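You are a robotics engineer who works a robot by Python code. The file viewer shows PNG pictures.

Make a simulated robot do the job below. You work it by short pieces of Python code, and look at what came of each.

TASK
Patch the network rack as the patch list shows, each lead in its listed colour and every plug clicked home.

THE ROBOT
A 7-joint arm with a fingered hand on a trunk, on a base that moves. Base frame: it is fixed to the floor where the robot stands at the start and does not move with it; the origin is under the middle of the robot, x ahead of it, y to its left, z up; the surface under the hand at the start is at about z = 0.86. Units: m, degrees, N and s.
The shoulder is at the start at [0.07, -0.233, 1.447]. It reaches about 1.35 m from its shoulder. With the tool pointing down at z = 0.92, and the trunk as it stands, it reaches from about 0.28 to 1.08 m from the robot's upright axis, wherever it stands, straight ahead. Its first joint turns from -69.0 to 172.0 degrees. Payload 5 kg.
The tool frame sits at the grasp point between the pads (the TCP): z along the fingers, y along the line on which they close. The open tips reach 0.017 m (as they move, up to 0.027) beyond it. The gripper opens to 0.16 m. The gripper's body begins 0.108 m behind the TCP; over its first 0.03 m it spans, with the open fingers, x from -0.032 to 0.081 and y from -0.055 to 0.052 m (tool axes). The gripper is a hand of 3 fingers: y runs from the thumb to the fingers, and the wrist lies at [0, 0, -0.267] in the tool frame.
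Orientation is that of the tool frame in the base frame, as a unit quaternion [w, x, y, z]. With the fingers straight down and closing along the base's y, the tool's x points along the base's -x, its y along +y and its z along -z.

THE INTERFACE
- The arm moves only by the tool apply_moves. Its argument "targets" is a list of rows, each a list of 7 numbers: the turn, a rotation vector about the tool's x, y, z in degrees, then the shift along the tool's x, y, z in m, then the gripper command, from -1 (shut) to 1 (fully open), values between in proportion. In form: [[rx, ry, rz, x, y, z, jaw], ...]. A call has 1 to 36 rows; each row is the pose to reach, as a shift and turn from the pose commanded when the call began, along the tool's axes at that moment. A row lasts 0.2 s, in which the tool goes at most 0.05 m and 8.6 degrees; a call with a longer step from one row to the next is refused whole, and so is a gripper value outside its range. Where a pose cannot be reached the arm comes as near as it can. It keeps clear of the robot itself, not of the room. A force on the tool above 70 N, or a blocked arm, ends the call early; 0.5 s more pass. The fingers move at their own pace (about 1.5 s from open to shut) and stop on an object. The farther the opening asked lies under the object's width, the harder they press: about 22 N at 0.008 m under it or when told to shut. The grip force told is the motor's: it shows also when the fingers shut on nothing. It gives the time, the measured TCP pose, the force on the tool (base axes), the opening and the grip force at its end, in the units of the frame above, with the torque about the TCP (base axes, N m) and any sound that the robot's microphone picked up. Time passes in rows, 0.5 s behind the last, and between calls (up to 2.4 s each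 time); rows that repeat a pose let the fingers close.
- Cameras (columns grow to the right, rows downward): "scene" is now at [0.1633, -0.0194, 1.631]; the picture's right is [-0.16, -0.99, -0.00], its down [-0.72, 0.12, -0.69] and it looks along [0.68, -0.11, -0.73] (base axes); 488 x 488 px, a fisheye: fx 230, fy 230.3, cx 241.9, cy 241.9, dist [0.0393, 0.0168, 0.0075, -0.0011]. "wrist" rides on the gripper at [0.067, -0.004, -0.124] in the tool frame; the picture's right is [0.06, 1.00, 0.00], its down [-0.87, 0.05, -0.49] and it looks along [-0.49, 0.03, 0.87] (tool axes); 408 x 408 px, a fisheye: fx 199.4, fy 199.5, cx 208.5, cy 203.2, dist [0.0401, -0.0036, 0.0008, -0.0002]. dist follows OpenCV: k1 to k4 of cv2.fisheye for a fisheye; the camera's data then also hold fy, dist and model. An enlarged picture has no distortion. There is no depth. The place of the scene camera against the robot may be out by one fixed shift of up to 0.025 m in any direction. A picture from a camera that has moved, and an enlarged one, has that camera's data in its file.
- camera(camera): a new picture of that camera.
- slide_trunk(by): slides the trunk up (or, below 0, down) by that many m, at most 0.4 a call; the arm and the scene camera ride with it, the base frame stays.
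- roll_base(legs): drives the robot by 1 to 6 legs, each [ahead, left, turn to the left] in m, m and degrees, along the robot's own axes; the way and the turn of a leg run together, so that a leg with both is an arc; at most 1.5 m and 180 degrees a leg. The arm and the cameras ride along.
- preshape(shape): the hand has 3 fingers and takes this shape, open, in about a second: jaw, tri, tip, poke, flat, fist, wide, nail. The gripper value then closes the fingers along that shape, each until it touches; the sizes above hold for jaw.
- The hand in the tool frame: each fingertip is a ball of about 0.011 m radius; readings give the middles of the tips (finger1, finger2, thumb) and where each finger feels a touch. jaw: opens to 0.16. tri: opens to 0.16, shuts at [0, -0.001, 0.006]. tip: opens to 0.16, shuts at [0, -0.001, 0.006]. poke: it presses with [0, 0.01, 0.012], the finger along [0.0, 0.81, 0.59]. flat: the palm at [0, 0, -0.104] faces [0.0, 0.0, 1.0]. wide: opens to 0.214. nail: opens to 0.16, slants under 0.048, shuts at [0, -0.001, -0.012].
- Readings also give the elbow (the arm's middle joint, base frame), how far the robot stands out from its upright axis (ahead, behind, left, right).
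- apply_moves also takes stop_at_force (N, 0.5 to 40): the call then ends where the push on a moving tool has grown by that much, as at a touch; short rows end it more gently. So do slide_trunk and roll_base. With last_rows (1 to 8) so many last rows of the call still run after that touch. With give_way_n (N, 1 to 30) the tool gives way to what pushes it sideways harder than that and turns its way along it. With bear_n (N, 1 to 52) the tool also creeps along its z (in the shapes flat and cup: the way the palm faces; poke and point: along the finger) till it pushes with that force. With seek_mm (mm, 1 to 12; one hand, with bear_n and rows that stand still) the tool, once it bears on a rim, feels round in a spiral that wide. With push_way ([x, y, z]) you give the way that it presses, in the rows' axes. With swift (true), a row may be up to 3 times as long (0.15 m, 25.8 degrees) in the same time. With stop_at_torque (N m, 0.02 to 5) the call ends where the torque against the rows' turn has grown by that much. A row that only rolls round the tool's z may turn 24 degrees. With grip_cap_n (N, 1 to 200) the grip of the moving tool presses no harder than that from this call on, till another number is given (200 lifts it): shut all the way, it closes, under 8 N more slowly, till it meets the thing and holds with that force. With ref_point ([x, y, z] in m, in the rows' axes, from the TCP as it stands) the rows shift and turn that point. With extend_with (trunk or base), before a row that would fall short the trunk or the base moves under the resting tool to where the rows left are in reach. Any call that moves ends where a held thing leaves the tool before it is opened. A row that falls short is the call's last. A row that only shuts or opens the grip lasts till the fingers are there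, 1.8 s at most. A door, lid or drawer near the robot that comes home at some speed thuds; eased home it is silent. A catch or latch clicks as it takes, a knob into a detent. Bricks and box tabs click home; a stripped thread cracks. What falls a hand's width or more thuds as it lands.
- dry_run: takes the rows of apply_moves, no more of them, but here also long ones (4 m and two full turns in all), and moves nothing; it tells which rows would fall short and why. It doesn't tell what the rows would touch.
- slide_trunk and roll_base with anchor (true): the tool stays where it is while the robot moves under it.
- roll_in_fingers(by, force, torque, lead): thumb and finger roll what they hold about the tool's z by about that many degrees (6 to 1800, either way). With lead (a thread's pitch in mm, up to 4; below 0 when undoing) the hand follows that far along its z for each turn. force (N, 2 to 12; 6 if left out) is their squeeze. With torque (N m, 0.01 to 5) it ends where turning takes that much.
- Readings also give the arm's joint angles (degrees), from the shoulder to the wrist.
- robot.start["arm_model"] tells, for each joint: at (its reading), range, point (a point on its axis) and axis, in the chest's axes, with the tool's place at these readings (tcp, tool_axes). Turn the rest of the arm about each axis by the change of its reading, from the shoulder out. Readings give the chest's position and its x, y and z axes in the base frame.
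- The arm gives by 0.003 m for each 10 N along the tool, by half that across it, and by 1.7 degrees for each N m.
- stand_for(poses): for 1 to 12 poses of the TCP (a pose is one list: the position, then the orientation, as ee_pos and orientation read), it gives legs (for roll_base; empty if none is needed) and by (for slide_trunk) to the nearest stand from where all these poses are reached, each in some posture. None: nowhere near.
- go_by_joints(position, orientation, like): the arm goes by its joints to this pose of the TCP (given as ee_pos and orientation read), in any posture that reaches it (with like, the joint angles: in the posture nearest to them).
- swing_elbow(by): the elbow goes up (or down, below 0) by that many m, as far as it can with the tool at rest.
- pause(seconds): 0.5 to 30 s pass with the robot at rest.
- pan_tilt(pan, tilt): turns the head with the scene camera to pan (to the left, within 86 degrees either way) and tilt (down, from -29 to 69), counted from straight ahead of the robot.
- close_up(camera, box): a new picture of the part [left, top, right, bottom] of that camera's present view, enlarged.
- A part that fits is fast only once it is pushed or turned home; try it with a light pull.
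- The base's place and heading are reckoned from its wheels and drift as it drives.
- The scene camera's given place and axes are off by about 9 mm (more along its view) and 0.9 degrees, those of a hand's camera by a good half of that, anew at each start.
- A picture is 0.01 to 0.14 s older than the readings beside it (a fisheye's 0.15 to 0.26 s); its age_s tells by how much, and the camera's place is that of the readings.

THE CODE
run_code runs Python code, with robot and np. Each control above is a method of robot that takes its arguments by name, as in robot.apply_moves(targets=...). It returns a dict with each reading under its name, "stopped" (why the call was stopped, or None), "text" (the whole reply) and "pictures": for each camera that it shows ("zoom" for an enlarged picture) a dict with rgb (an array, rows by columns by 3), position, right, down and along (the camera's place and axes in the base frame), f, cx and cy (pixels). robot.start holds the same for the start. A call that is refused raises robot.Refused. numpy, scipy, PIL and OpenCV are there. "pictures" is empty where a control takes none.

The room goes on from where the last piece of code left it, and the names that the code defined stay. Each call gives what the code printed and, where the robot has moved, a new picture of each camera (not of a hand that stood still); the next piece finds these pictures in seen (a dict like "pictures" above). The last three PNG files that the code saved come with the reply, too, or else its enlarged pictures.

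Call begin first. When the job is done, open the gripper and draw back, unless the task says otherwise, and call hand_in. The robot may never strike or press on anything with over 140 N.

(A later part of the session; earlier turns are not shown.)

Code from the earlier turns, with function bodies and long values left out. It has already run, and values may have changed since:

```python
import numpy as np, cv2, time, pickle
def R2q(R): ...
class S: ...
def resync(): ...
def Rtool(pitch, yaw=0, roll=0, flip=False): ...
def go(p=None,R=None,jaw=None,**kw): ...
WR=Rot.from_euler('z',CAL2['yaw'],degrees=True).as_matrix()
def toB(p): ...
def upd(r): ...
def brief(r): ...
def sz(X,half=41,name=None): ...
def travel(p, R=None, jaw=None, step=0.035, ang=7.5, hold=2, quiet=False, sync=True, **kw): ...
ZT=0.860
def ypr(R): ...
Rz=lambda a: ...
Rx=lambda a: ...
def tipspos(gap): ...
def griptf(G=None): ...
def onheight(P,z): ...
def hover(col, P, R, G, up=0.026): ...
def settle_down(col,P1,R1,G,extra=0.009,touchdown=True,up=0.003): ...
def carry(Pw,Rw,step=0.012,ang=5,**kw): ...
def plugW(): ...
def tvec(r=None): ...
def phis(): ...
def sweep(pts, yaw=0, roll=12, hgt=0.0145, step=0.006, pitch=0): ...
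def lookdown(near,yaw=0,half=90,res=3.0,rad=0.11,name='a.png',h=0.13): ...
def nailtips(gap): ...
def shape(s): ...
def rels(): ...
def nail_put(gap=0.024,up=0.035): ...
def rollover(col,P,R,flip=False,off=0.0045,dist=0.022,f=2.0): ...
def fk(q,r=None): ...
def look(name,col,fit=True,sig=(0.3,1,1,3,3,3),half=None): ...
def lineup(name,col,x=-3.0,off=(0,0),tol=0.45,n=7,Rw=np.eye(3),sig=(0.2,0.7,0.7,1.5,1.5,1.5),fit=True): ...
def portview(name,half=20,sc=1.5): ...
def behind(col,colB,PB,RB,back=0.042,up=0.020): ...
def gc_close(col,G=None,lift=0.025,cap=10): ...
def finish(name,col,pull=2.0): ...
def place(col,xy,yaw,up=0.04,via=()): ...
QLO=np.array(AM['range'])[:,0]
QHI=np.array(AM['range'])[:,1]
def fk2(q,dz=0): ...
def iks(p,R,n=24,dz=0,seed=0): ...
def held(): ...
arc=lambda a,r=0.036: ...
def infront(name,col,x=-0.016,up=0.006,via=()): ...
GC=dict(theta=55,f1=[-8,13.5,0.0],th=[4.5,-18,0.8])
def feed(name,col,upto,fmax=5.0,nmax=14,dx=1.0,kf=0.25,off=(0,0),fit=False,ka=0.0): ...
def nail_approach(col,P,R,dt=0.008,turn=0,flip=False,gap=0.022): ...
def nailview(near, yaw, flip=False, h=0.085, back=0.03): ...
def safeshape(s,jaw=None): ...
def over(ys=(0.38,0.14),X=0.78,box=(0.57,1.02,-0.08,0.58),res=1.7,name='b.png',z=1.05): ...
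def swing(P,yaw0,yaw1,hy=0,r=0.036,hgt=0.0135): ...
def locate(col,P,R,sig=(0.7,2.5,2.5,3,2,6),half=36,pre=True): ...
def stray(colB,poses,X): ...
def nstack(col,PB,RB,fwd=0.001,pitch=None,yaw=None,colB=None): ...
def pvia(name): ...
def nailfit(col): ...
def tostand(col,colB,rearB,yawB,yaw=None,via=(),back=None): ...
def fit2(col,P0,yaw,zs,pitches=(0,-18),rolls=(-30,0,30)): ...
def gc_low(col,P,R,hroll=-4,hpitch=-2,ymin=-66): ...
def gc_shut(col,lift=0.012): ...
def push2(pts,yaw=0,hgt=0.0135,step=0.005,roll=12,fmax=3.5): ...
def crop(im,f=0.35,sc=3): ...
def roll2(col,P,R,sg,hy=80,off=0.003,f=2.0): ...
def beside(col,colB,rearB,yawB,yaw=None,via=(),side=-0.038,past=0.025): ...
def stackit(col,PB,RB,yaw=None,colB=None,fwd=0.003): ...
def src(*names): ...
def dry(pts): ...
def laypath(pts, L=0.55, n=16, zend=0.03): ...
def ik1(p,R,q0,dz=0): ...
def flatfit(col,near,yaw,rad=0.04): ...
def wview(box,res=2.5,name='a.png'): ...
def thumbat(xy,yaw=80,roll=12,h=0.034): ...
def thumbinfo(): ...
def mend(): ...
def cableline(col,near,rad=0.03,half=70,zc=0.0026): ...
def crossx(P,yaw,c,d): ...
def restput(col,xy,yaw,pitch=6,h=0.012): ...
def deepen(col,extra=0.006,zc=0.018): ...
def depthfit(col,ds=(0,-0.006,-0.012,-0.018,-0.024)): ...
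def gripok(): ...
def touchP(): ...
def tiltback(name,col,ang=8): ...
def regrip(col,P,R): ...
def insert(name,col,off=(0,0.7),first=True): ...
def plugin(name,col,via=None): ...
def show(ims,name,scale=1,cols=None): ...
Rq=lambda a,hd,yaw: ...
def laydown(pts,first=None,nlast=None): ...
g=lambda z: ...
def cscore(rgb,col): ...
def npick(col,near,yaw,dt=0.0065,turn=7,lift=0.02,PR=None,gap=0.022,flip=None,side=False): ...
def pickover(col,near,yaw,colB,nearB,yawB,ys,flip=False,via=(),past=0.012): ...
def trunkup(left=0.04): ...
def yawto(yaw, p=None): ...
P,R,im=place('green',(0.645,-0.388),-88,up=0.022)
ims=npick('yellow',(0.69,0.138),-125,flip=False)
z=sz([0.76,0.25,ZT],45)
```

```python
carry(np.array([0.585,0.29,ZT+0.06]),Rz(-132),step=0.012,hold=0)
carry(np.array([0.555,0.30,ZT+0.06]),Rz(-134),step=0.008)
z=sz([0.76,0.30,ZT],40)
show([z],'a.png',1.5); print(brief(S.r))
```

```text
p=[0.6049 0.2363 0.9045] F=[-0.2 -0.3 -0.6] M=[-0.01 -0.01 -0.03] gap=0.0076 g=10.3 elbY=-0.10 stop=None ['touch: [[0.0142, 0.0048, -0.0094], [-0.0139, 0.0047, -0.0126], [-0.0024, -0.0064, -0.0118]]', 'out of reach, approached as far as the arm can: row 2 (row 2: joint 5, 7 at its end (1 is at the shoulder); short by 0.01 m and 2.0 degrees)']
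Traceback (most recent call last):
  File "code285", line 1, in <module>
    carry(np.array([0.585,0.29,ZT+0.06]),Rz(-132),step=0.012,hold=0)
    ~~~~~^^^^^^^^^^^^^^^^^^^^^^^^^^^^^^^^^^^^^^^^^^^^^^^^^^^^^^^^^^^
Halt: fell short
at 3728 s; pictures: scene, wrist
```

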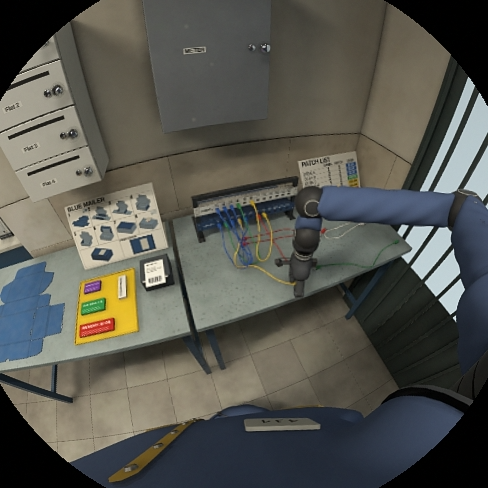

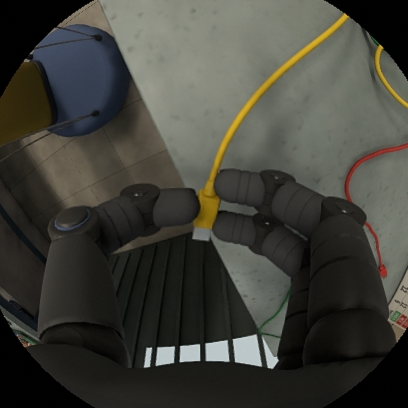

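```python
resync()
carry(np.array([0.60,0.25,ZT+0.06]),Rz(-98),step=0.012,hold=0)
carry(np.array([0.565,0.30,ZT+0.06]),Rz(-95),step=0.008)
z=sz([0.76,0.30,ZT],40)
show([z],'a.png',1.5); print(brief(S.r))
```

```text
p=[0.5645 0.2919 0.9126] F=[-0.2 -0.1 -0.4] M=[-0.01 -0.   -0.01] gap=0.0076 g=10.0 elbY=-0.07 stop=None
at 3733 s; pictures: scene, wrist, a.png
```

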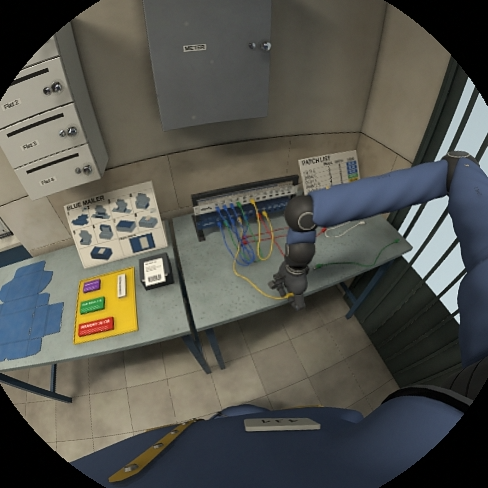

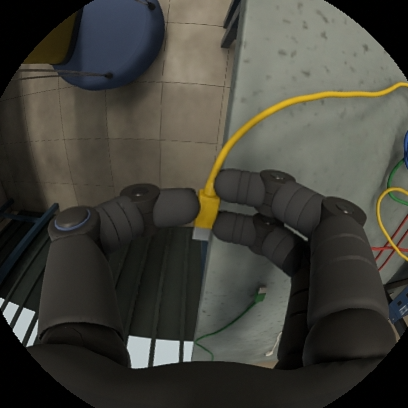

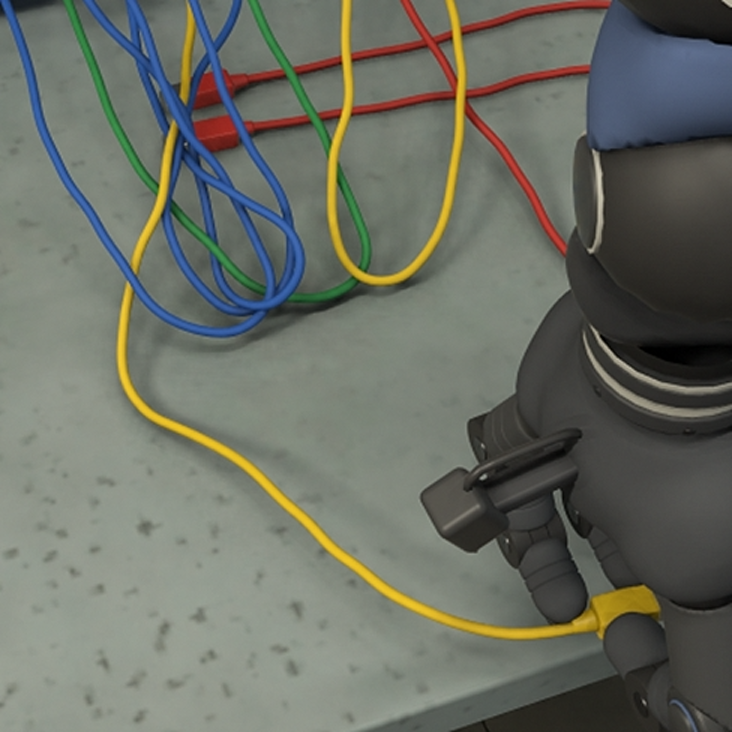

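```python
carry(np.array([0.62,0.26,ZT+0.04]),Rz(-90),step=0.012,hold=0)
carry(np.array([0.655,0.20,ZT+0.02]),Rz(-85),step=0.008)
z=sz([0.72,0.28,ZT],45)
show([z],'a.png',1.5); print(brief(S.r))
```

```text
p=[0.6566 0.1925 0.871 ] F=[ 0.1 -0.4 -0.1] M=[ 0.01 -0.01 -0.03] gap=0.0076 g=9.9 elbY=-0.10 stop=None
at 3738 s; pictures: scene, wrist, a.png
```

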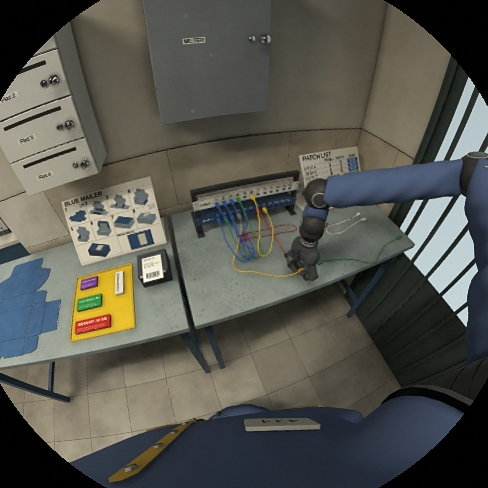

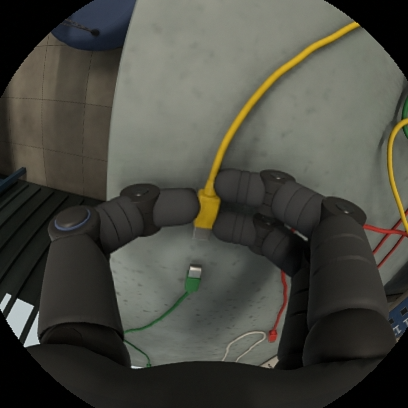

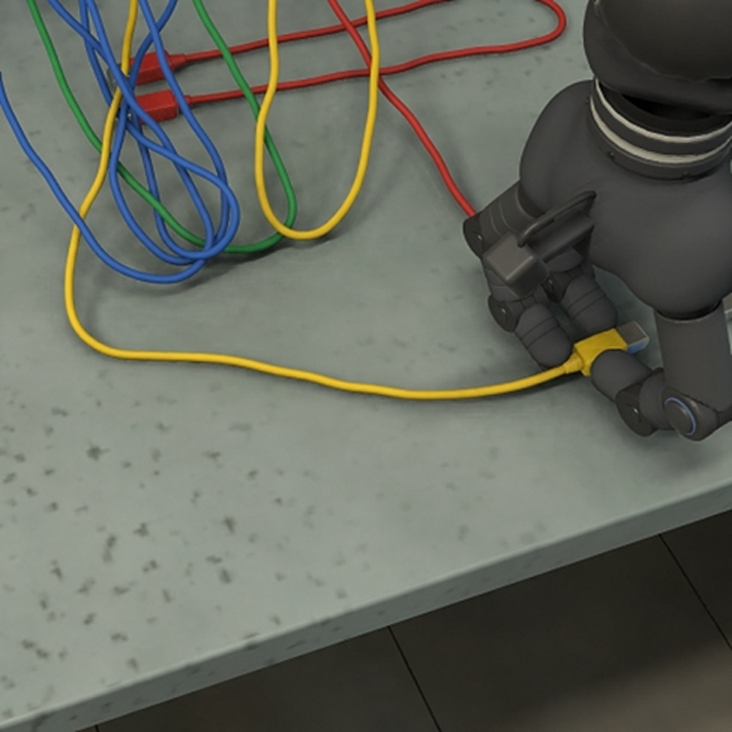

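```python
PY,RY,im=place('yellow',(0.625,0.255),-100,up=0.022)
ims=npick('green',(0.668,0.09),94,flip=False)
PG,RG,im2=place('green',(0.69,0.147),84,up=0.02)
z=sz([0.72,0.20,ZT],50)
show([im,ims[-1],im2,z],'a.png',0.8)
```

```text
plug [0.6267 0.2512 0.8674] ypr [-120.9    3.8    3.4] q 0.65
plug [0.6712 0.0785 0.8656] ypr [95.1  0.9  0.9] q [0.62 0.56]
plug [0.6717 0.0773 0.8668] ypr [95.6  3.8  2.7] q 0.62
 down True F [-0.4  0.8  5. ] [10.3 11.3 11.8]
 lifted p=[0.6735 0.0848 0.8779] F=[-0.3  0.2  0.3] M=[-0.01  0.02  0.  ] gap=0.0087 g=9.7 elbY=-0.13 stop=None [[-1.9, -9.5, 3.0], [0.8, -9.1, -1.0], [-2.1, 9.7, 1.9]]
plug W [0.6741 0.079  0.8869] ypr [94.2  2.2 -1.8] q 0.57 n 133 
 tips in plug [[-12.0, 11.6, 4.3], [18.1, 16.3, 4.7], [7.2, -17.3, 4.6]]
plug [0.6889 0.1474 0.8663] ypr [83.5 -3.3  0.6] q 0.62
at 3782 s; pictures: scene, wrist, a.png
```

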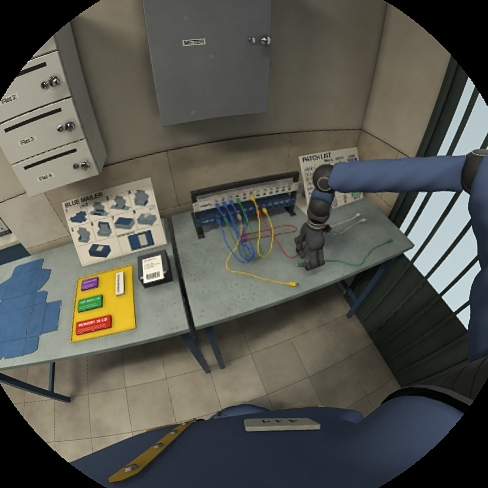

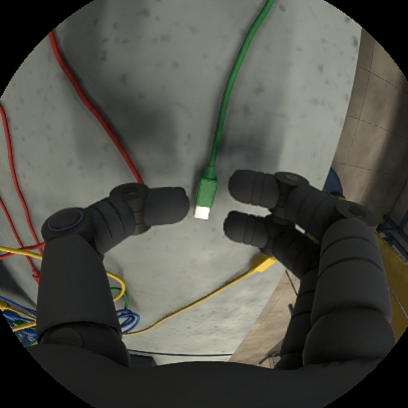

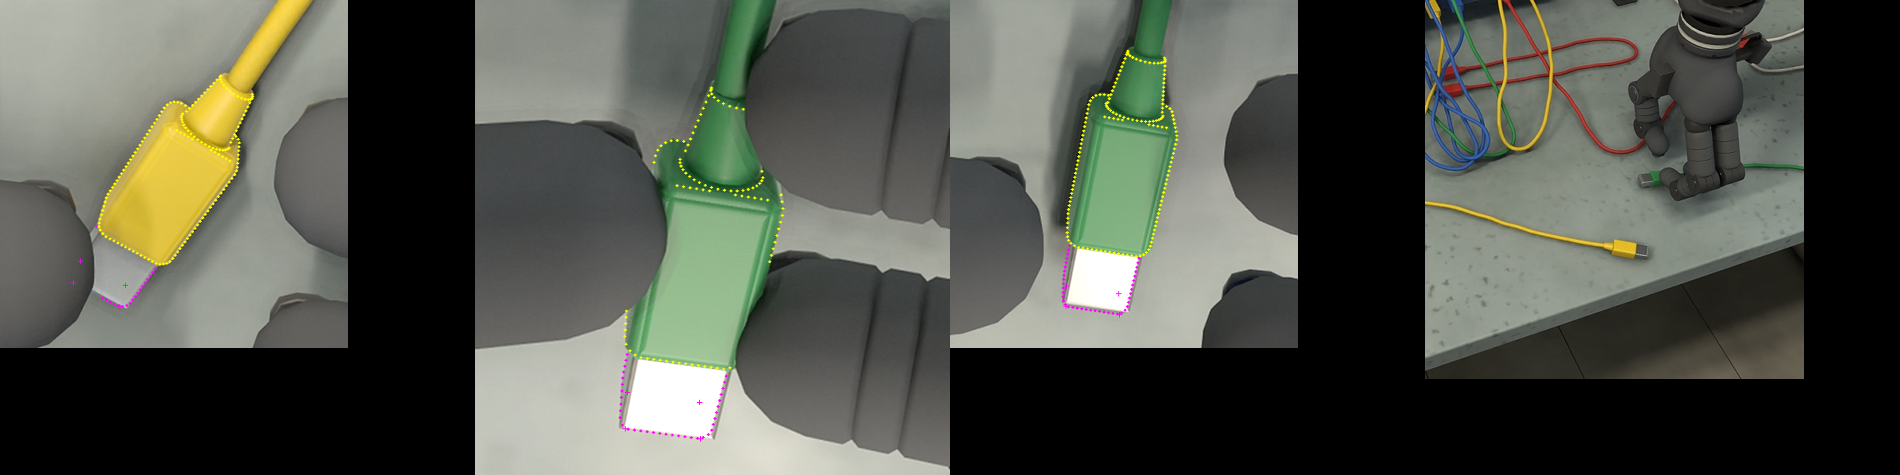

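```python
code='''
def anti(PB,RB): return PB+Rz(ypr(RB)[0])@[0.024,0,0],Rz(ypr(RB)[0]-180*np.sign(ypr(RB)[0]))
def overstand(col,colB,PB,RB,ys,via=(),past=0.012):
    # plug in the nails; holds it over the stand, refits both, gives the stand as if it pointed the same way
    opp=abs((ypr(RB)[0]-ys+180)%360-180)>90; PA,RA=anti(PB,RB) if opp else (PB,RB)
    P0=plugW()[0]; d=(PA-P0)[:2]; d=d/np.linalg.norm(d)
    for v in via: carry(np.array(v[:3]),Rz(v[3]),step=0.012,hold=0)
    c=(PA+Rz(ypr(RA)[0])@[0.011,0,0]-Rz(ys)@[0.011,0,0])[:2]
    carry(np.array([*(c+d*past),ZT+0.05]),Rz(ys),step=0.01,hold=0); carry(np.array([*c,ZT+0.05]),Rz(ys),step=0.008)
    im=nailfit(col); PB2,RB2,im2=locate(colB,PB,RB,sig=(0.7,2.5,2.5,3,2,4)); PB2=onheight(PB2,ZT+0.0062); print(' stand',PB,PB2,ypr(RB),ypr(RB2))
    S.ped=(PB2,Rz(ypr(RB2)[0])); PA,RA=anti(*S.ped) if opp else S.ped
    return PA,RA,[im,im2]
'''
open('h79.py','w').write(code); exec(code)
ims=npick('yellow',(0.62,0.24),-121,flip=False)
PB,RB,i2=overstand('yellow','green',PG,RG,-92,via=[(0.64,0.23,ZT+0.035,-95)],past=0.008)
z=sz([0.72,0.26,ZT],45)
show([ims[-1]]+i2+[z],'a.png',0.8)
```

```text
plug [0.6269 0.2506 0.8663] ypr [-122.1   -0.3    2.2] q [0.74 0.68]
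plug [0.6268 0.2503 0.8668] ypr [-122.3   -2.6    4.8] q 0.67
 down True F [ 0.9 -1.   5.8] [11.2 10.9 12.6]
 lifted p=[0.6254 0.2468 0.8761] F=[-0.2 -0.1  0.7] M=[-0.02 -0.02 -0.03] gap=0.0087 g=9.8 elbY=-0.09 stop=None [[-1.4, -7.9, 2.3], [1.7, -9.3, -1.9], [-3.1, 10.1, 2.1]]
plug W [0.6286 0.2515 0.885 ] ypr [-121.9    2.5   -0.7] q 0.54 n 126 
 tips in plug [[-11.1, 10.6, 2.9], [19.1, 16.2, 3.5], [6.2, -16.7, 5.0]]
 in hand [-92.6   0.2   0.9] q [0.57 0.56] [[-11.3, 10.7, 2.5], [18.8, 16.7, 3.2], [6.4, -16.3, 5.0]]
plug [0.6901 0.1471 0.8663] ypr [84.2 -3.8 -3.8] q 0.38
 stand [0.6889 0.1474 0.8662] [0.6901 0.1471 0.8662] [83.5 -3.3  0.6] [84.2 -3.8 -3.8]
at 3812 s; pictures: scene, wrist, a.png
```

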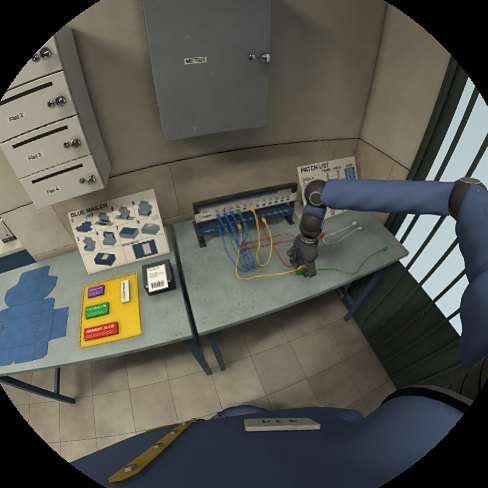

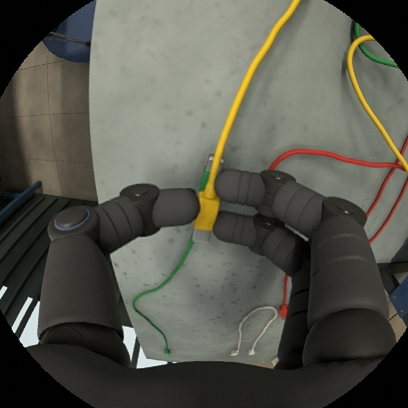

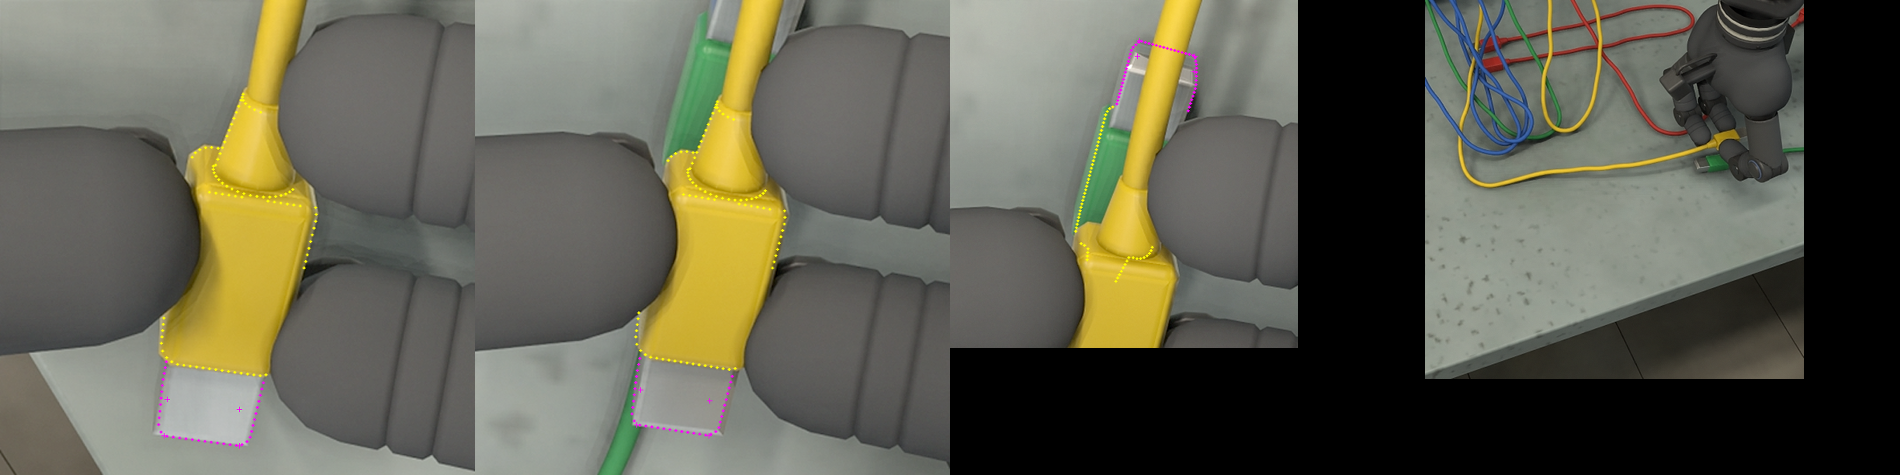

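```python
P,R,ims=nstack('yellow',PB,RB,fwd=0.001,yaw=-92,pitch=0)
print(P,ypr(R),S.q)
if abs(ypr(R)[2])<12 and S.q>0.4 and ypr(R)[0]>-104: ims+=regrip('yellow',P,R)
show(ims,'a.png',0.8)
```

```text
down True F [-0.5 -0.5  3.2] plug [0.9 0.7 0.6]
plug [0.6943 0.1703 0.8789] ypr [-101.9    1.    -1.4] q 0.41
plug [0.6951 0.1699 0.8787] ypr [-105.     1.5   -2.1] q 0.65
 on top [ 3.3 -0.1  0.7]
[0.6952 0.1695 0.878 ] [-105.     1.5   -2.1] 0.6482143245527087
at 3822 s; pictures: scene, wrist, a.png
```

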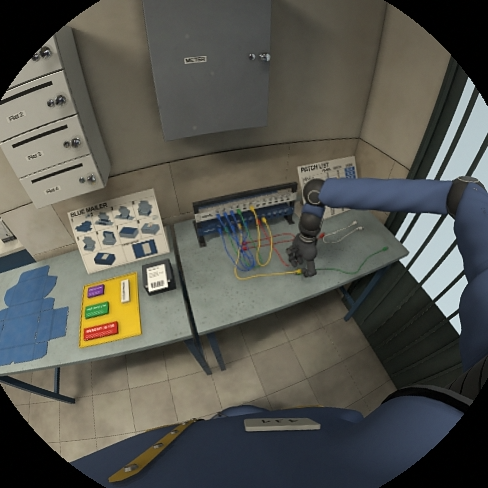

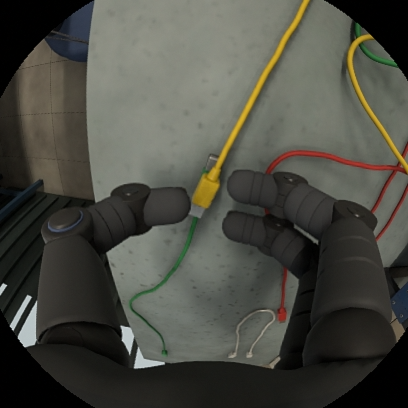

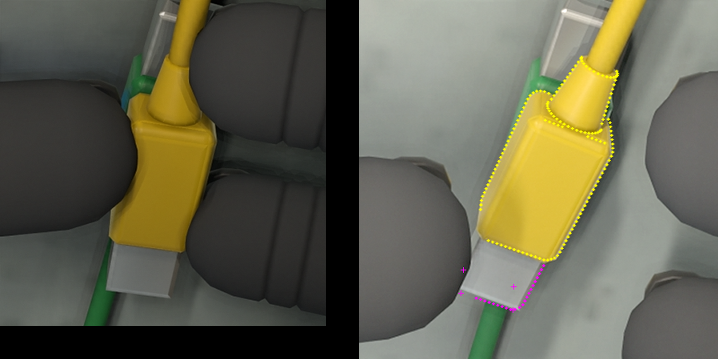

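```python
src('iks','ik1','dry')
print(S.r['joint angles'],S.r['trunk travel left (down, up)'])
gp,gR,gap=griptf(GC)
print(ypr(gR@Rtool(0).T))
```

```text
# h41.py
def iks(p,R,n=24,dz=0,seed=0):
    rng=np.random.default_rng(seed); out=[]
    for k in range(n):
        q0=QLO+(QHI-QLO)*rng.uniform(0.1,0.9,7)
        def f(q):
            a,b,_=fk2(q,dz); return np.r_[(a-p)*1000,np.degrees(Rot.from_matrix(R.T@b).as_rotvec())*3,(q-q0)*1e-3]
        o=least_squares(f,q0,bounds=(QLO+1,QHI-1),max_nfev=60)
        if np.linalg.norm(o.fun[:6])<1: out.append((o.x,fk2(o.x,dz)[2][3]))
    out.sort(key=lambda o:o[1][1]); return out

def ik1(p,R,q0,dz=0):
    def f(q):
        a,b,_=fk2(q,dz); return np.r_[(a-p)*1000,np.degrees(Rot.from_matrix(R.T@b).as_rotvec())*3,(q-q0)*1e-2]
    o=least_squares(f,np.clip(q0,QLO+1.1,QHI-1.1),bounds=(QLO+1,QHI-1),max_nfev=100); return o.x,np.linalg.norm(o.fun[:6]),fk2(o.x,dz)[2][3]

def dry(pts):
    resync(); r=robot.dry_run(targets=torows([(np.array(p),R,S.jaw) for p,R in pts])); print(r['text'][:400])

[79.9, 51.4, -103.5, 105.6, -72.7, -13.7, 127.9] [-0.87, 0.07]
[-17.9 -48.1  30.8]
at 3822 s; pictures: none, as the robot has not moved
```

```python
print(QLO,QHI)
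q0=np.array(S.r['joint angles'])
for y in (-60,-80,-90,-100,-105,-110):
    for dz in (0,0.05):
        q,e_,el=ik1(P+Rz(y)@gp,Rz(y)@gR,q0,dz); print(y,dz,np.round(q),round(e_,2),np.round(el,2))
dry([(P+Rz(-60)@gp+[0,0,0.075],Rz(-60)@gR),(P+Rz(-105)@gp+[0,0,0.04],Rz(-105)@gR),(P+Rz(-105)@gp,Rz(-105)@gR)])
```

```text
[ -66.  -23. -147.    2.  -84. -115. -172.] [170. 147. 147. 144.  84. 115. 172.]
-60 0 [ 49.  51. -87. 118. -61. -91. 101.] 0.02 [ 0.32 -0.08  1.23]
-60 0.05 [  58.   46. -104.  112.  -69.  -89.  121.] 0.01 [ 0.39 -0.06  1.3 ]
-80 0 [  89.   25. -138.  113.  -83.  -50.  171.] 36.21 [0.58 0.07 1.45]
-80 0.05 [  83.   25. -137.  107.  -83.  -53.  171.] 32.06 [0.58 0.07 1.44]
-90 0 [  90.   24. -136.  109.  -83.  -39.  171.] 49.49 [0.59 0.08 1.45]
-90 0.05 [  84.   24. -135.  104.  -83.  -43.  171.] 45.43 [0.58 0.08 1.45]
-100 0 [  91.   21. -137.  103.  -83.  -26.  171.] 61.67 [0.6  0.1  1.46]
-100 0.05 [  85.   21. -135.   98.  -83.  -31.  171.] 57.82 [0.6  0.1  1.46]
-105 0 [  92.   18. -138.   99.  -83.  -18.  171.] 67.02 [0.61 0.13 1.47]
-105 0.05 [  86.   19. -136.   94.  -83.  -23.  171.] 63.33 [0.61 0.12 1.46]
-110 0 [  92.   15. -140.   94.  -83.  -10.  171.] 71.62 [0.63 0.16 1.47]
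-110 0.05 [  87.   15. -138.   90.  -83.  -15.  171.] 68.11 [0.62 0.15 1.47]
would fall short: row 1, 2, 3 (row 1: joint 3, 5, 7 at its end (1 is at the shoulder); short by 0.006 m and 5.0 degrees; the last pose is in reach with the trunk moved by -0.4 m; with extend_with the robot looks for a place from which the rows are in reach)
fingertips at the last pose, as now bent (base frame): [[0.711, 0.0, 0.89], [0.696, -0.014, 0.912], [0.666, 0.011, 0.888]]
at 3822 s; pictures: scene, wrist
```

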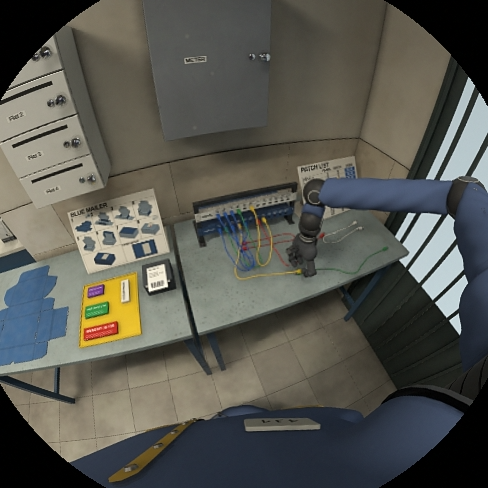

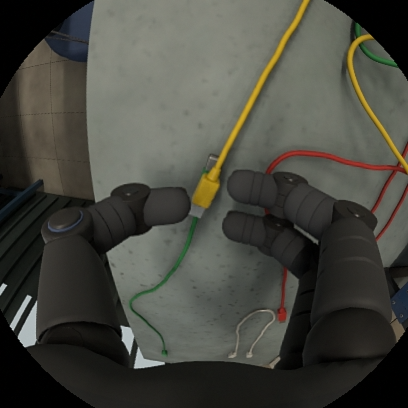

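```python
for y in (-70,-85,-105):
    for dz in (0.05,-0.15,-0.4):
        o=iks(P+Rz(y)@gp,Rz(y)@gR,n=14,dz=dz); print(y,dz,len(o),[(np.round(q).astype(int).tolist(),np.round(el,2).tolist()) for q,el in (o[:1]+o[-1:])])
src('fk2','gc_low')
```

```text
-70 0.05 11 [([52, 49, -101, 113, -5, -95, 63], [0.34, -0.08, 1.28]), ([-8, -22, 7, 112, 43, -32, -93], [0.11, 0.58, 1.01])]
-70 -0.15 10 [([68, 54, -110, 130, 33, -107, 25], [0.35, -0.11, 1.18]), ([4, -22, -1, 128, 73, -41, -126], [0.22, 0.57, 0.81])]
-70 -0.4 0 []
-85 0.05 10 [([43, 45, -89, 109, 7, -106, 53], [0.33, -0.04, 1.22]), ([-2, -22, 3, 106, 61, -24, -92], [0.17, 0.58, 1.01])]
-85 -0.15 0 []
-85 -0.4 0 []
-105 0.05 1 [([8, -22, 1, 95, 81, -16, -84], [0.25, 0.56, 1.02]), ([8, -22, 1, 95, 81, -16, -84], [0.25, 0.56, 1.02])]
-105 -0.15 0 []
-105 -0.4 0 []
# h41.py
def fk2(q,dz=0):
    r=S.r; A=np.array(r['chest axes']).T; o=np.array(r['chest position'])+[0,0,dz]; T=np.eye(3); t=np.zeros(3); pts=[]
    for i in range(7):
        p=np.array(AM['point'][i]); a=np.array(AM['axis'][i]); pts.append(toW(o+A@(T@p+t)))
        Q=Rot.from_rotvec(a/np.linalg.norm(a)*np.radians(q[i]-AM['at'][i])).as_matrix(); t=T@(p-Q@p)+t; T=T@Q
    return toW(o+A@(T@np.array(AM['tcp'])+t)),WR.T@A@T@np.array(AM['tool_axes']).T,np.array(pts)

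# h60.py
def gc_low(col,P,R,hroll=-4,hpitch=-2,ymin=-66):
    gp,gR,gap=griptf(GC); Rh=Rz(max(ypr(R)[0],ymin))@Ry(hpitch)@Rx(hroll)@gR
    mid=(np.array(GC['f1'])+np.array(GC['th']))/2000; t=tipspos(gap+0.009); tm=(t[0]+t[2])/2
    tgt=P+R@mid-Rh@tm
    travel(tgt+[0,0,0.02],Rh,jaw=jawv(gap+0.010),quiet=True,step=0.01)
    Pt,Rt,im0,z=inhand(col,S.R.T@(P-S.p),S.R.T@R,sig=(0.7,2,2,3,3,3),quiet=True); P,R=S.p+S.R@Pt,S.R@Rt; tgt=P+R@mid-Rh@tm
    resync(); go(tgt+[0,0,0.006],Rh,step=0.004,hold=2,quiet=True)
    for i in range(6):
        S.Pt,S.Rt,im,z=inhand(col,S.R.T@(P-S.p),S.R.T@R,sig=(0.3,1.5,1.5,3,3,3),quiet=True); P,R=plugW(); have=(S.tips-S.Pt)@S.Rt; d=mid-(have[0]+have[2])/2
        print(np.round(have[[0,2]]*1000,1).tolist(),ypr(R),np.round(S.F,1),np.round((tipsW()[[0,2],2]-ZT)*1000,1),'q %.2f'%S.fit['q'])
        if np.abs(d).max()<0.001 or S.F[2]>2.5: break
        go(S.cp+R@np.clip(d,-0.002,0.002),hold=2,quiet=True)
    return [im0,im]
at 3822 s; pictures: none, as the robot has not moved
```

```python
code='''
def minyaw(xy,dz=0,z=ZT+0.018):
    gp,gR,gap=griptf(GC); q=np.array([43,45,-89,109,7,-106,53.]); P_=np.array([xy[0],xy[1],z]); best=None
    for y in range(-60,-131,-3):
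        q1,e_,el=ik1(P_+Rz(y)@gp,Rz(y)@gR,q,dz)
        if e_>0.6: break
        q=q1; best=(y,np.round(q).astype(int).tolist(),np.round(el,2).tolist())
    return best
'''
open('h80.py','w').write(code); exec(code)
for dz in (0,0.06): print(dz,minyaw((0.695,0.17),dz))
for X in (0.66,0.75,0.85):
    print(X,[(Y,(minyaw((X,Y),0.03) or [None])[0]) for Y in (0.3,0.17,0.05,-0.08,-0.2)])
```

```text
0 (-90, [45, 45, -88, 112, 15, -113, 46], [0.34, -0.04, 1.18])
0.06 (-96, [43, 41, -90, 104, 20, -113, 47], [0.35, -0.01, 1.21])
0.66 [(0.3, -75), (0.17, -93), (0.05, -108), (-0.08, -123), (-0.2, -129)]
0.75 [(0.3, -84), (0.17, -99), (0.05, -111), (-0.08, -129), (-0.2, -129)]
0.85 [(0.3, -93), (0.17, -108), (0.05, -123), (-0.08, -129), (-0.2, -129)]
at 3822 s; pictures: none, as the robot has not moved
```

```python
code='''
def minyaw(xy,dz=0,z=ZT+0.018,G=None,roll=0):
    gp,gR,gap=griptf(G or GC); q=np.array([43,45,-89,109,7,-106,53.]); P_=np.array([xy[0],xy[1],z]); best=None
    for y in list(range(-60,-85,-6))+list(range(-86,-131,-2)):
        q1,e_,el=ik1(P_+Rz(y)@Rx(roll)@gp,Rz(y)@Rx(roll)@gR,q,dz)
        if e_>0.6: break
        q=q1; best=(y,np.round(q).astype(int).tolist(),np.round(el,2).tolist())
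    return best
'''
open('h80.py','w').write(code); exec(code)
for th in (55,50,47,44):
    G=dict(GC,theta=th); a,b,gp_=griptf(G)
    print(th,np.round((tipspos(gp_)@b.T+a)*1000,1).tolist(),[(ro,minyaw((0.695,0.17),0.055,G=G,roll=ro)[0]) for ro in (-4,0,4)])
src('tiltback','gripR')
```

```text
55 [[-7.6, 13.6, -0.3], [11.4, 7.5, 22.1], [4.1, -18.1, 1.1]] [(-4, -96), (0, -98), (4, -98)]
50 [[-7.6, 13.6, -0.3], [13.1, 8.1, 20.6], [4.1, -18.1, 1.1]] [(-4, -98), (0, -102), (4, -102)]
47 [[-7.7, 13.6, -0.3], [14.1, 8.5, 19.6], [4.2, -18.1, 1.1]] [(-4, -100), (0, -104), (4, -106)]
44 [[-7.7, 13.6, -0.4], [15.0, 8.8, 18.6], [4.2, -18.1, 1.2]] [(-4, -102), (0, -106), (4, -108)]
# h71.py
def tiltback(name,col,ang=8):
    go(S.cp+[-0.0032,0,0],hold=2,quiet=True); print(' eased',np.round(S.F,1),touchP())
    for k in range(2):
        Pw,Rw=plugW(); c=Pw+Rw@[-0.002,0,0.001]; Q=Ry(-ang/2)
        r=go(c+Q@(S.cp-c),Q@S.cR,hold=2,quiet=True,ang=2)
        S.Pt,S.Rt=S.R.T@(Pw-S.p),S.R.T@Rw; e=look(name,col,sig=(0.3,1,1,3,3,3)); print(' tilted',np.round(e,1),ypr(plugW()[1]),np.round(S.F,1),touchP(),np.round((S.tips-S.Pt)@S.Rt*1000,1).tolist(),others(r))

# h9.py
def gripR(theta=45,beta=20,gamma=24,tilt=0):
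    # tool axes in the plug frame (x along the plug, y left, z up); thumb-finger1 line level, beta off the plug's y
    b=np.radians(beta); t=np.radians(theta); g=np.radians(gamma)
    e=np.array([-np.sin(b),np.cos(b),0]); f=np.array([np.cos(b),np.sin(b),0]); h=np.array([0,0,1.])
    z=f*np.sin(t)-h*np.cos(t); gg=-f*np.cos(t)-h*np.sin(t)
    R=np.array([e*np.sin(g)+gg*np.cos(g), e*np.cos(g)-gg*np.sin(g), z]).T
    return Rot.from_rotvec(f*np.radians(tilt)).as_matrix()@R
at 3822 s; pictures: none, as the robot has not moved
```

```python
import re
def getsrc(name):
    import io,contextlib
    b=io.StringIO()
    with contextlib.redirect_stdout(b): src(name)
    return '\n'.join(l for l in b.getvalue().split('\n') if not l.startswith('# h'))
c1=getsrc('hover').replace("Rl=Rz(ypr(R)[0])","Rl=Rz(max(ypr(R)[0],S.ymin))")
c2=getsrc('settle_down').replace("Rl=Rz(ypr(R1)[0])","Rl=Rz(max(ypr(R1)[0],S.ymin))")
c3=getsrc('insert').replace("    if res!='snap': res=feed(name,col,upto=15.5,fmax=16","    if res!='snap' and ((S.tips[1]-S.Pt)@S.Rt)[0]>0.013:\n        res=feed(name,col,upto=9.0,fmax=12,off=off,fit=True,ka=0.15,nmax=6,dx=1.4)\n        if res!='snap' and noseerr(name,S.Pt,S.Rt)[0]>7.5: tiltback(name,col,7)\n    if res!='snap': res=feed(name,col,upto=15.5,fmax=16")
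code=c1+'\n'+c2+'\n'+c3
open('h81.py','w').write(code); exec(code)
GC55=dict(GC); GC=dict(GC55,theta=47); S.ymin=-102
go(S.cp+[0,0,0.05],quiet=True)
upd(robot.slide_trunk(by=0.065,anchor=True)); resync(); print(S.r['trunk travel left (down, up)'])
ims=regrip('yellow',P,R)
print(S.r['joint angles'],S.r['trunk travel left (down, up)'])
show(ims,'a.png',0.8)
```

```text
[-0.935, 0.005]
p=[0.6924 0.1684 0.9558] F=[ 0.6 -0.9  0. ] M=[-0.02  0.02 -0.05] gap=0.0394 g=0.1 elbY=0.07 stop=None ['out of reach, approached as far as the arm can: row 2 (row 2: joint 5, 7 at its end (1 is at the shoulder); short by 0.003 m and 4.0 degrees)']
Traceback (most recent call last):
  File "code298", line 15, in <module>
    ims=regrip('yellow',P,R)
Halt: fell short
at 3835 s; pictures: scene, wrist
```

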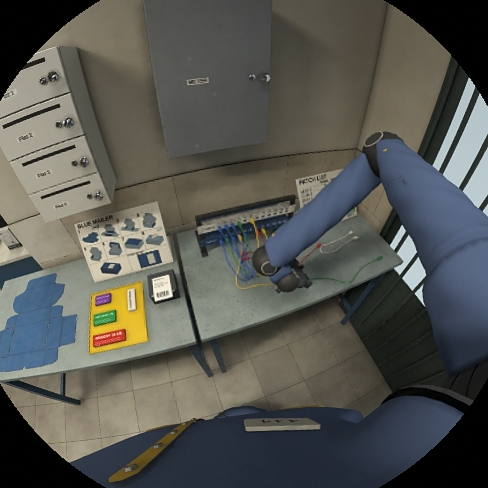

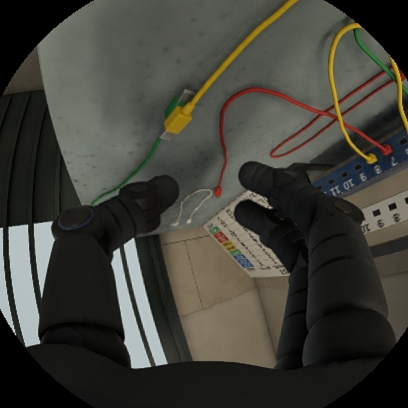

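```python
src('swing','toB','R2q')
print(S.r['joint angles'])
gp,gR,gap=griptf(GC)
for y in (-40,-50,-60,-70,-80,-90,-102):
    q,e_,el=ik1(P+Rz(y)@gp+[0,0,0.10],Rz(y)@gR,np.array([43,45,-89,109,7,-100,53.])); print(y,np.round(q),round(e_,2),np.round(el,2))
```

```text
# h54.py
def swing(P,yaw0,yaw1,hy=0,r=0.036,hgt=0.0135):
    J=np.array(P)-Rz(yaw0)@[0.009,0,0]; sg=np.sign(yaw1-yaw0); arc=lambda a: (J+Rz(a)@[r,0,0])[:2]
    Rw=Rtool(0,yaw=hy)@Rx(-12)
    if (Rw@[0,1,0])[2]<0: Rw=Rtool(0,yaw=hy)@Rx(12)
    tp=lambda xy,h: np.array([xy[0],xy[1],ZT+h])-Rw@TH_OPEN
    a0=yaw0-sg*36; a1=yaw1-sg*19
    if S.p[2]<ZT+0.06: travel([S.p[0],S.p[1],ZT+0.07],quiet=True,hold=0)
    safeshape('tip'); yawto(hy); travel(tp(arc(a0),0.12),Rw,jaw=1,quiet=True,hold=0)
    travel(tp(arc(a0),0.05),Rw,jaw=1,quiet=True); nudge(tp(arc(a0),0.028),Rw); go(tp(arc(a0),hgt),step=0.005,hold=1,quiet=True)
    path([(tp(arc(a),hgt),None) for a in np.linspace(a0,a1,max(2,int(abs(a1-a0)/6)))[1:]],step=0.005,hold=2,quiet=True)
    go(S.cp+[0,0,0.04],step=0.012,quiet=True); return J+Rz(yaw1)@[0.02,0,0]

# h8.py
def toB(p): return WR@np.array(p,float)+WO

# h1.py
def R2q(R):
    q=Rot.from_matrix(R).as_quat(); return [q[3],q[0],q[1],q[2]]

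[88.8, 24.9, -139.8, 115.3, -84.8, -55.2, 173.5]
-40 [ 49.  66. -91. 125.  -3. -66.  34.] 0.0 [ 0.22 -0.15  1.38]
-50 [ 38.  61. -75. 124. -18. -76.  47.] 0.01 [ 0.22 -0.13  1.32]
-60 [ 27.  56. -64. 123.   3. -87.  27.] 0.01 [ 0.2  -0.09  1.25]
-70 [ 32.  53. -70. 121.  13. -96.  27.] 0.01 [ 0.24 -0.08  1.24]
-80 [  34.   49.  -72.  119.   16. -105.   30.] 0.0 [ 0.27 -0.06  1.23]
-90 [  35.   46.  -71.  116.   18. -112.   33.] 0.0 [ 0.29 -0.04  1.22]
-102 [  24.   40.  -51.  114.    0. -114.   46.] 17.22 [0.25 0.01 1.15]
at 3835 s; pictures: none, as the robot has not moved
```

```python
code='''
def jway(q1,q0=None,n=9):
    q0=np.array(S.r['joint angles']) if q0 is None else q0
    for s in np.linspace(0,1,n):
        p,R_,pts=fk2(q0+(q1-q0)*s); print(np.round(p,3),np.round(R_[:,2],2),'elbow',np.round(pts[3],2),'wrist',np.round(pts[5],2))
def byjoints(p,R_,like):
    r=upd(robot.go_by_joints(position=toB(p).tolist(),orientation=R2q(WR@R_),like=[float(a) for a in like])); resync(); print(brief(r),r['joint angles']); return r
'''
open('h82.py','w').write(code); exec(code)
travel(P+Rz(-55)@gp+[0,0,0.16],Rz(-55)@gR,quiet=True); print(S.r['joint angles'])
pt=P+Rz(-75)@gp+[0,0,0.14]
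q,e_,el=ik1(pt,Rz(-75)@gR,np.array([40,47,-84,115,5,-100,45.])); print(np.round(q),e_)
jway(q)
```

```text
[98.3, 34.2, -140.5, 127.0, -75.4, -62.8, 151.3]
[  33.   51.  -68.  123.   16. -103.   24.] 0.003931333164604458
[0.688 0.167 1.049] [ 0.6  -0.42 -0.68] elbow [ 0.53 -0.    1.59] wrist [0.53 0.28 1.23]
[0.698 0.261 1.014] [ 0.66 -0.27 -0.7 ] elbow [ 0.52 -0.01  1.53] wrist [0.52 0.33 1.2 ]
[0.712 0.331 1.006] [ 0.71 -0.17 -0.68] elbow [ 0.5  -0.02  1.47] wrist [0.52 0.38 1.19]
[0.729 0.369 1.014] [ 0.75 -0.15 -0.64] elbow [ 0.47 -0.03  1.41] wrist [0.53 0.41 1.18]
[0.744 0.374 1.027] [ 0.78 -0.19 -0.6 ] elbow [ 0.44 -0.04  1.36] wrist [0.54 0.43 1.19]
[0.753 0.349 1.038] [ 0.76 -0.29 -0.58] elbow [ 0.4  -0.05  1.32] wrist [0.55 0.43 1.19]
[0.749 0.3   1.042] [ 0.69 -0.4  -0.6 ] elbow [ 0.35 -0.06  1.28] wrist [0.56 0.41 1.2 ]
[0.728 0.237 1.038] [ 0.58 -0.52 -0.63] elbow [ 0.3  -0.07  1.26] wrist [0.57 0.37 1.21]
[0.691 0.168 1.027] [ 0.42 -0.6  -0.68] elbow [ 0.25 -0.07  1.24] wrist [0.58 0.33 1.21]
at 3837 s; pictures: scene, wrist
```

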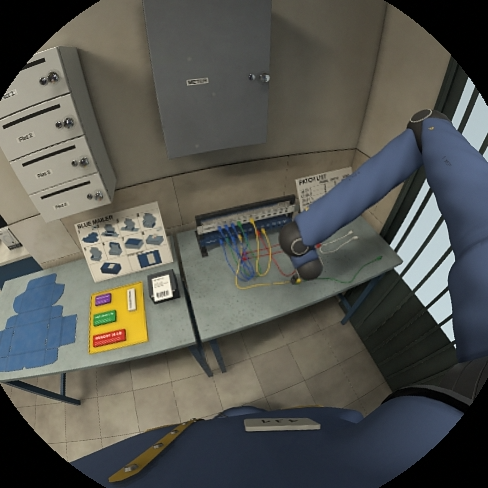

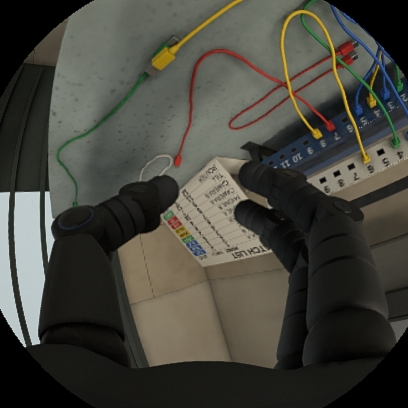

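```python
byjoints(pt,Rz(-75)@gR,q)
travel(P+Rz(-85)@gp+[0,0,0.07],Rz(-85)@gR,quiet=True); print(S.r['joint angles'],S.r['trunk travel left (down, up)'])
dry([(P+Rz(-96)@gp+[0,0,0.03],Rz(-96)@gR),(P+Rz(-100)@gp+[0,0,0.026],Rz(-100)@gR),(P+Rz(-102)@gp,Rz(-102)@gR)])
```

```text
p=[0.6913 0.1691 1.031 ] F=[-0.3 -0.6  0.1] M=[-0.    0.01 -0.02] gap=0.0394 g=0.1 elbY=-0.07 stop=None [31.7, 50.9, -65.9, 123.9, 12.7, -104.1, 26.1]
[32.5, 46.8, -70.3, 115.6, 12.2, -106.5, 36.6] [-0.942, -0.002]
every row is in reach
fingertips at the last pose, as now bent (base frame): [[0.717, -0.017, 0.879], [0.703, -0.034, 0.899], [0.656, 0.0, 0.871]]
at 3845 s; pictures: scene, wrist
```

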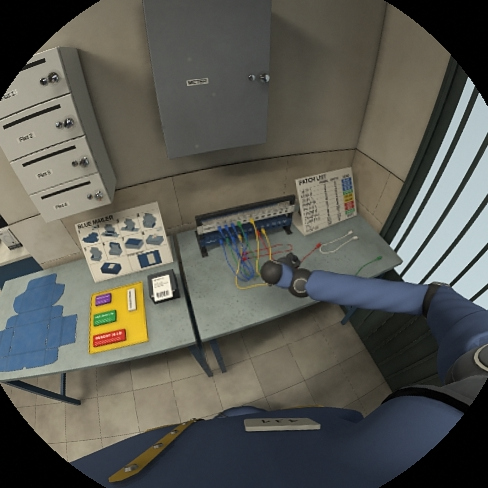

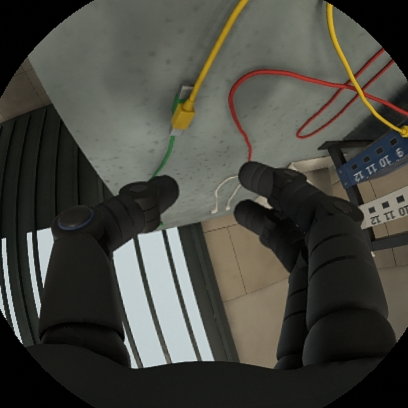

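```python
travel(P+Rz(-92)@gp+[0,0,0.045],Rz(-92)@gR,quiet=True)
S.ymin=-100
P1,R1,im=hover('yellow',P,R,GC); print(P1,ypr(R1),S.r['joint angles'])
S.ymin=-102
assert abs(P1[2]-P[2])<0.004
im2=settle_down('yellow',P1,R1,GC,touchdown=False); print(S.r['joint angles'])
show([im,im2],'a.png',1)
```

```text
plug [0.6941 0.1684 0.8775] ypr [-105.8   -0.4   -0.3] q 0.61
 hover shift [-0.  -1.1  0.3]
[0.6941 0.1697 0.8783] [-105.8   -0.4   -0.3] [32.0, 40.6, -69.7, 106.7, 17.6, -113.2, 41.2]
 tips [[-6.8, 14.7, 5.6], [7.6, -25.0, 3.9]] mend [-2.1  2.9 -4.3] F [-0.1  0.1  0. ] [] q 0.59
plug W [0.6946 0.1692 0.8791] ypr [-106.    -0.3   -0. ] q 0.59 n 165 
 tips in plug [[-8.3, 17.7, 0.3], [13.1, 14.8, 18.9], [6.2, -21.9, -1.5]]
 F [-0.1 -0.3 -0.1] []
[31.9, 39.3, -71.0, 103.3, 17.7, -112.6, 43.7]
at 3851 s; pictures: scene, wrist, a.png
```

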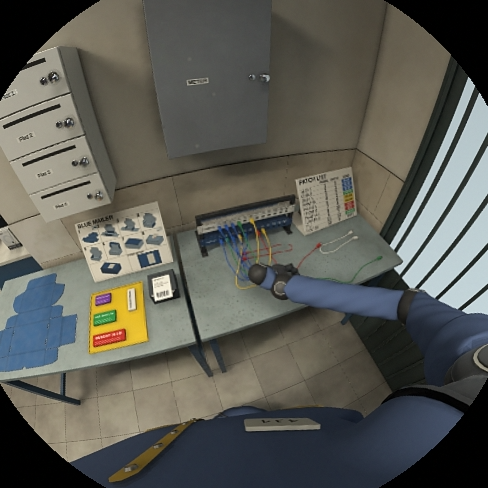

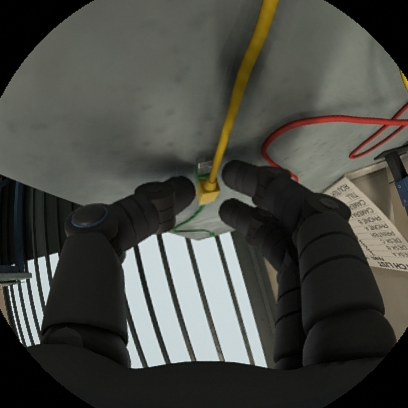

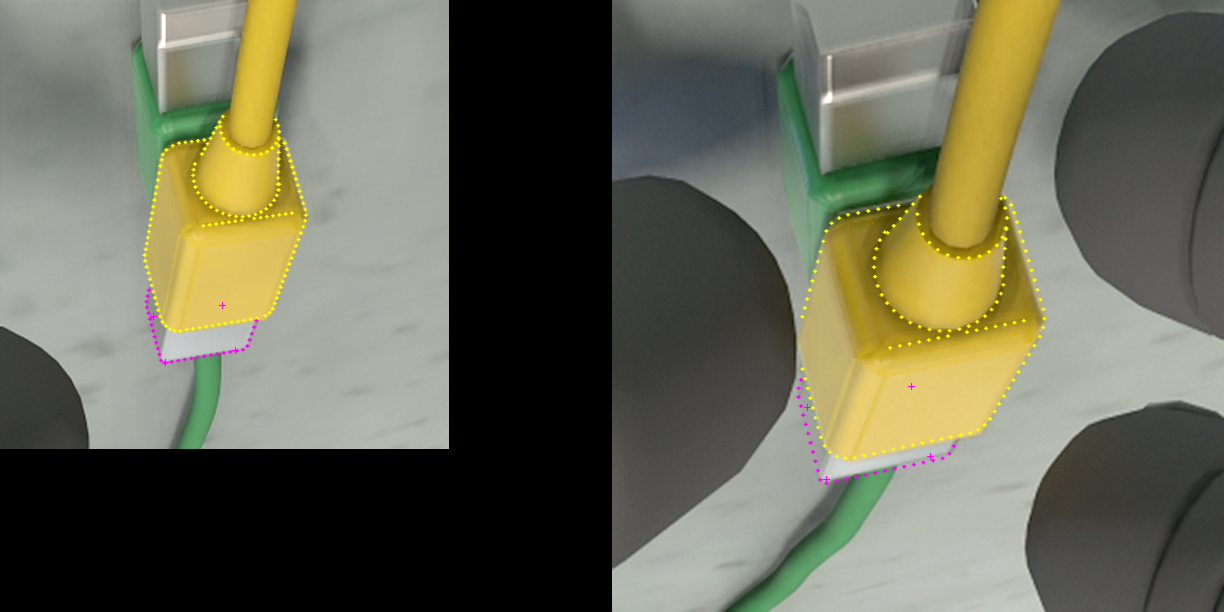

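```python
ims=gc_close('yellow',lift=0.02)[1:]
print(gripok())
if gripok():
    infront('P7','yellow',via=[(0.697,0.175,0.92,-80),(0.70,0.19,0.96,-60),(0.74,0.21,1.03,-35),(0.88,0.20,1.03,-10),(0.89,0.193,1.03,0)])
    ims.append(S.im)
show(ims,'a.png',0.8); print(S.r['joint angles'])
```

```text
before [[-10.3, 16.9, 1.5], [11.1, 14.2, 20.1], [4.5, -22.7, -0.2]]
 shut p=[0.6911 0.1715 0.8865] F=[-0.   0.1  0.2] M=[ 0.    0.   -0.02] gap=0.0003 g=6.9 elbY=0.01 stop=None [[-4.6, -6.7, -2.1], [4.9, -3.5, 12.1], [1.7, 7.8, 1.8]]
plug W [0.6959 0.1686 0.8769] ypr [-106.1   -0.8   -0.2] q 0.64 n 87 
 tips in plug [[-10.2, 10.9, -2.1], [13.3, 5.5, 18.3], [4.2, -16.5, 1.9]]
 lifted p=[0.6892 0.1714 0.9076] F=[-0.  -0.1  0. ] M=[ 0.   -0.01 -0.06] gap=0.0003 g=6.6 elbY=0.01 stop=None [[-3.9, -5.9, -2.4], [4.8, -3.2, 12.2], [1.5, 9.4, 2.5]]
plug W [0.694  0.1684 0.898 ] ypr [-105.6   -0.9    0.1] q 0.66 n 84 
 tips in plug [[-10.2, 10.9, -2.2], [13.3, 5.4, 18.2], [4.0, -16.6, 1.9]]
True
 front [-15.8   1.4  -0.6] [-0.5  1.5 -0. ] p=[0.9459 0.229  1.0238] F=[-0.1  0.2 -0.1] M=[0.   0.03 0.04] gap=0.0001 g=7.0 elbY=-0.01 stop=None [[-3.2, -6.9, -2.8], [4.3, -1.3, 11.9], [1.5, 8.5, 2.6]] q 0.61
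[32.6, 41.0, -33.8, 94.6, -50.0, -27.8, -3.5]
at 3869 s; pictures: scene, wrist, a.png
```

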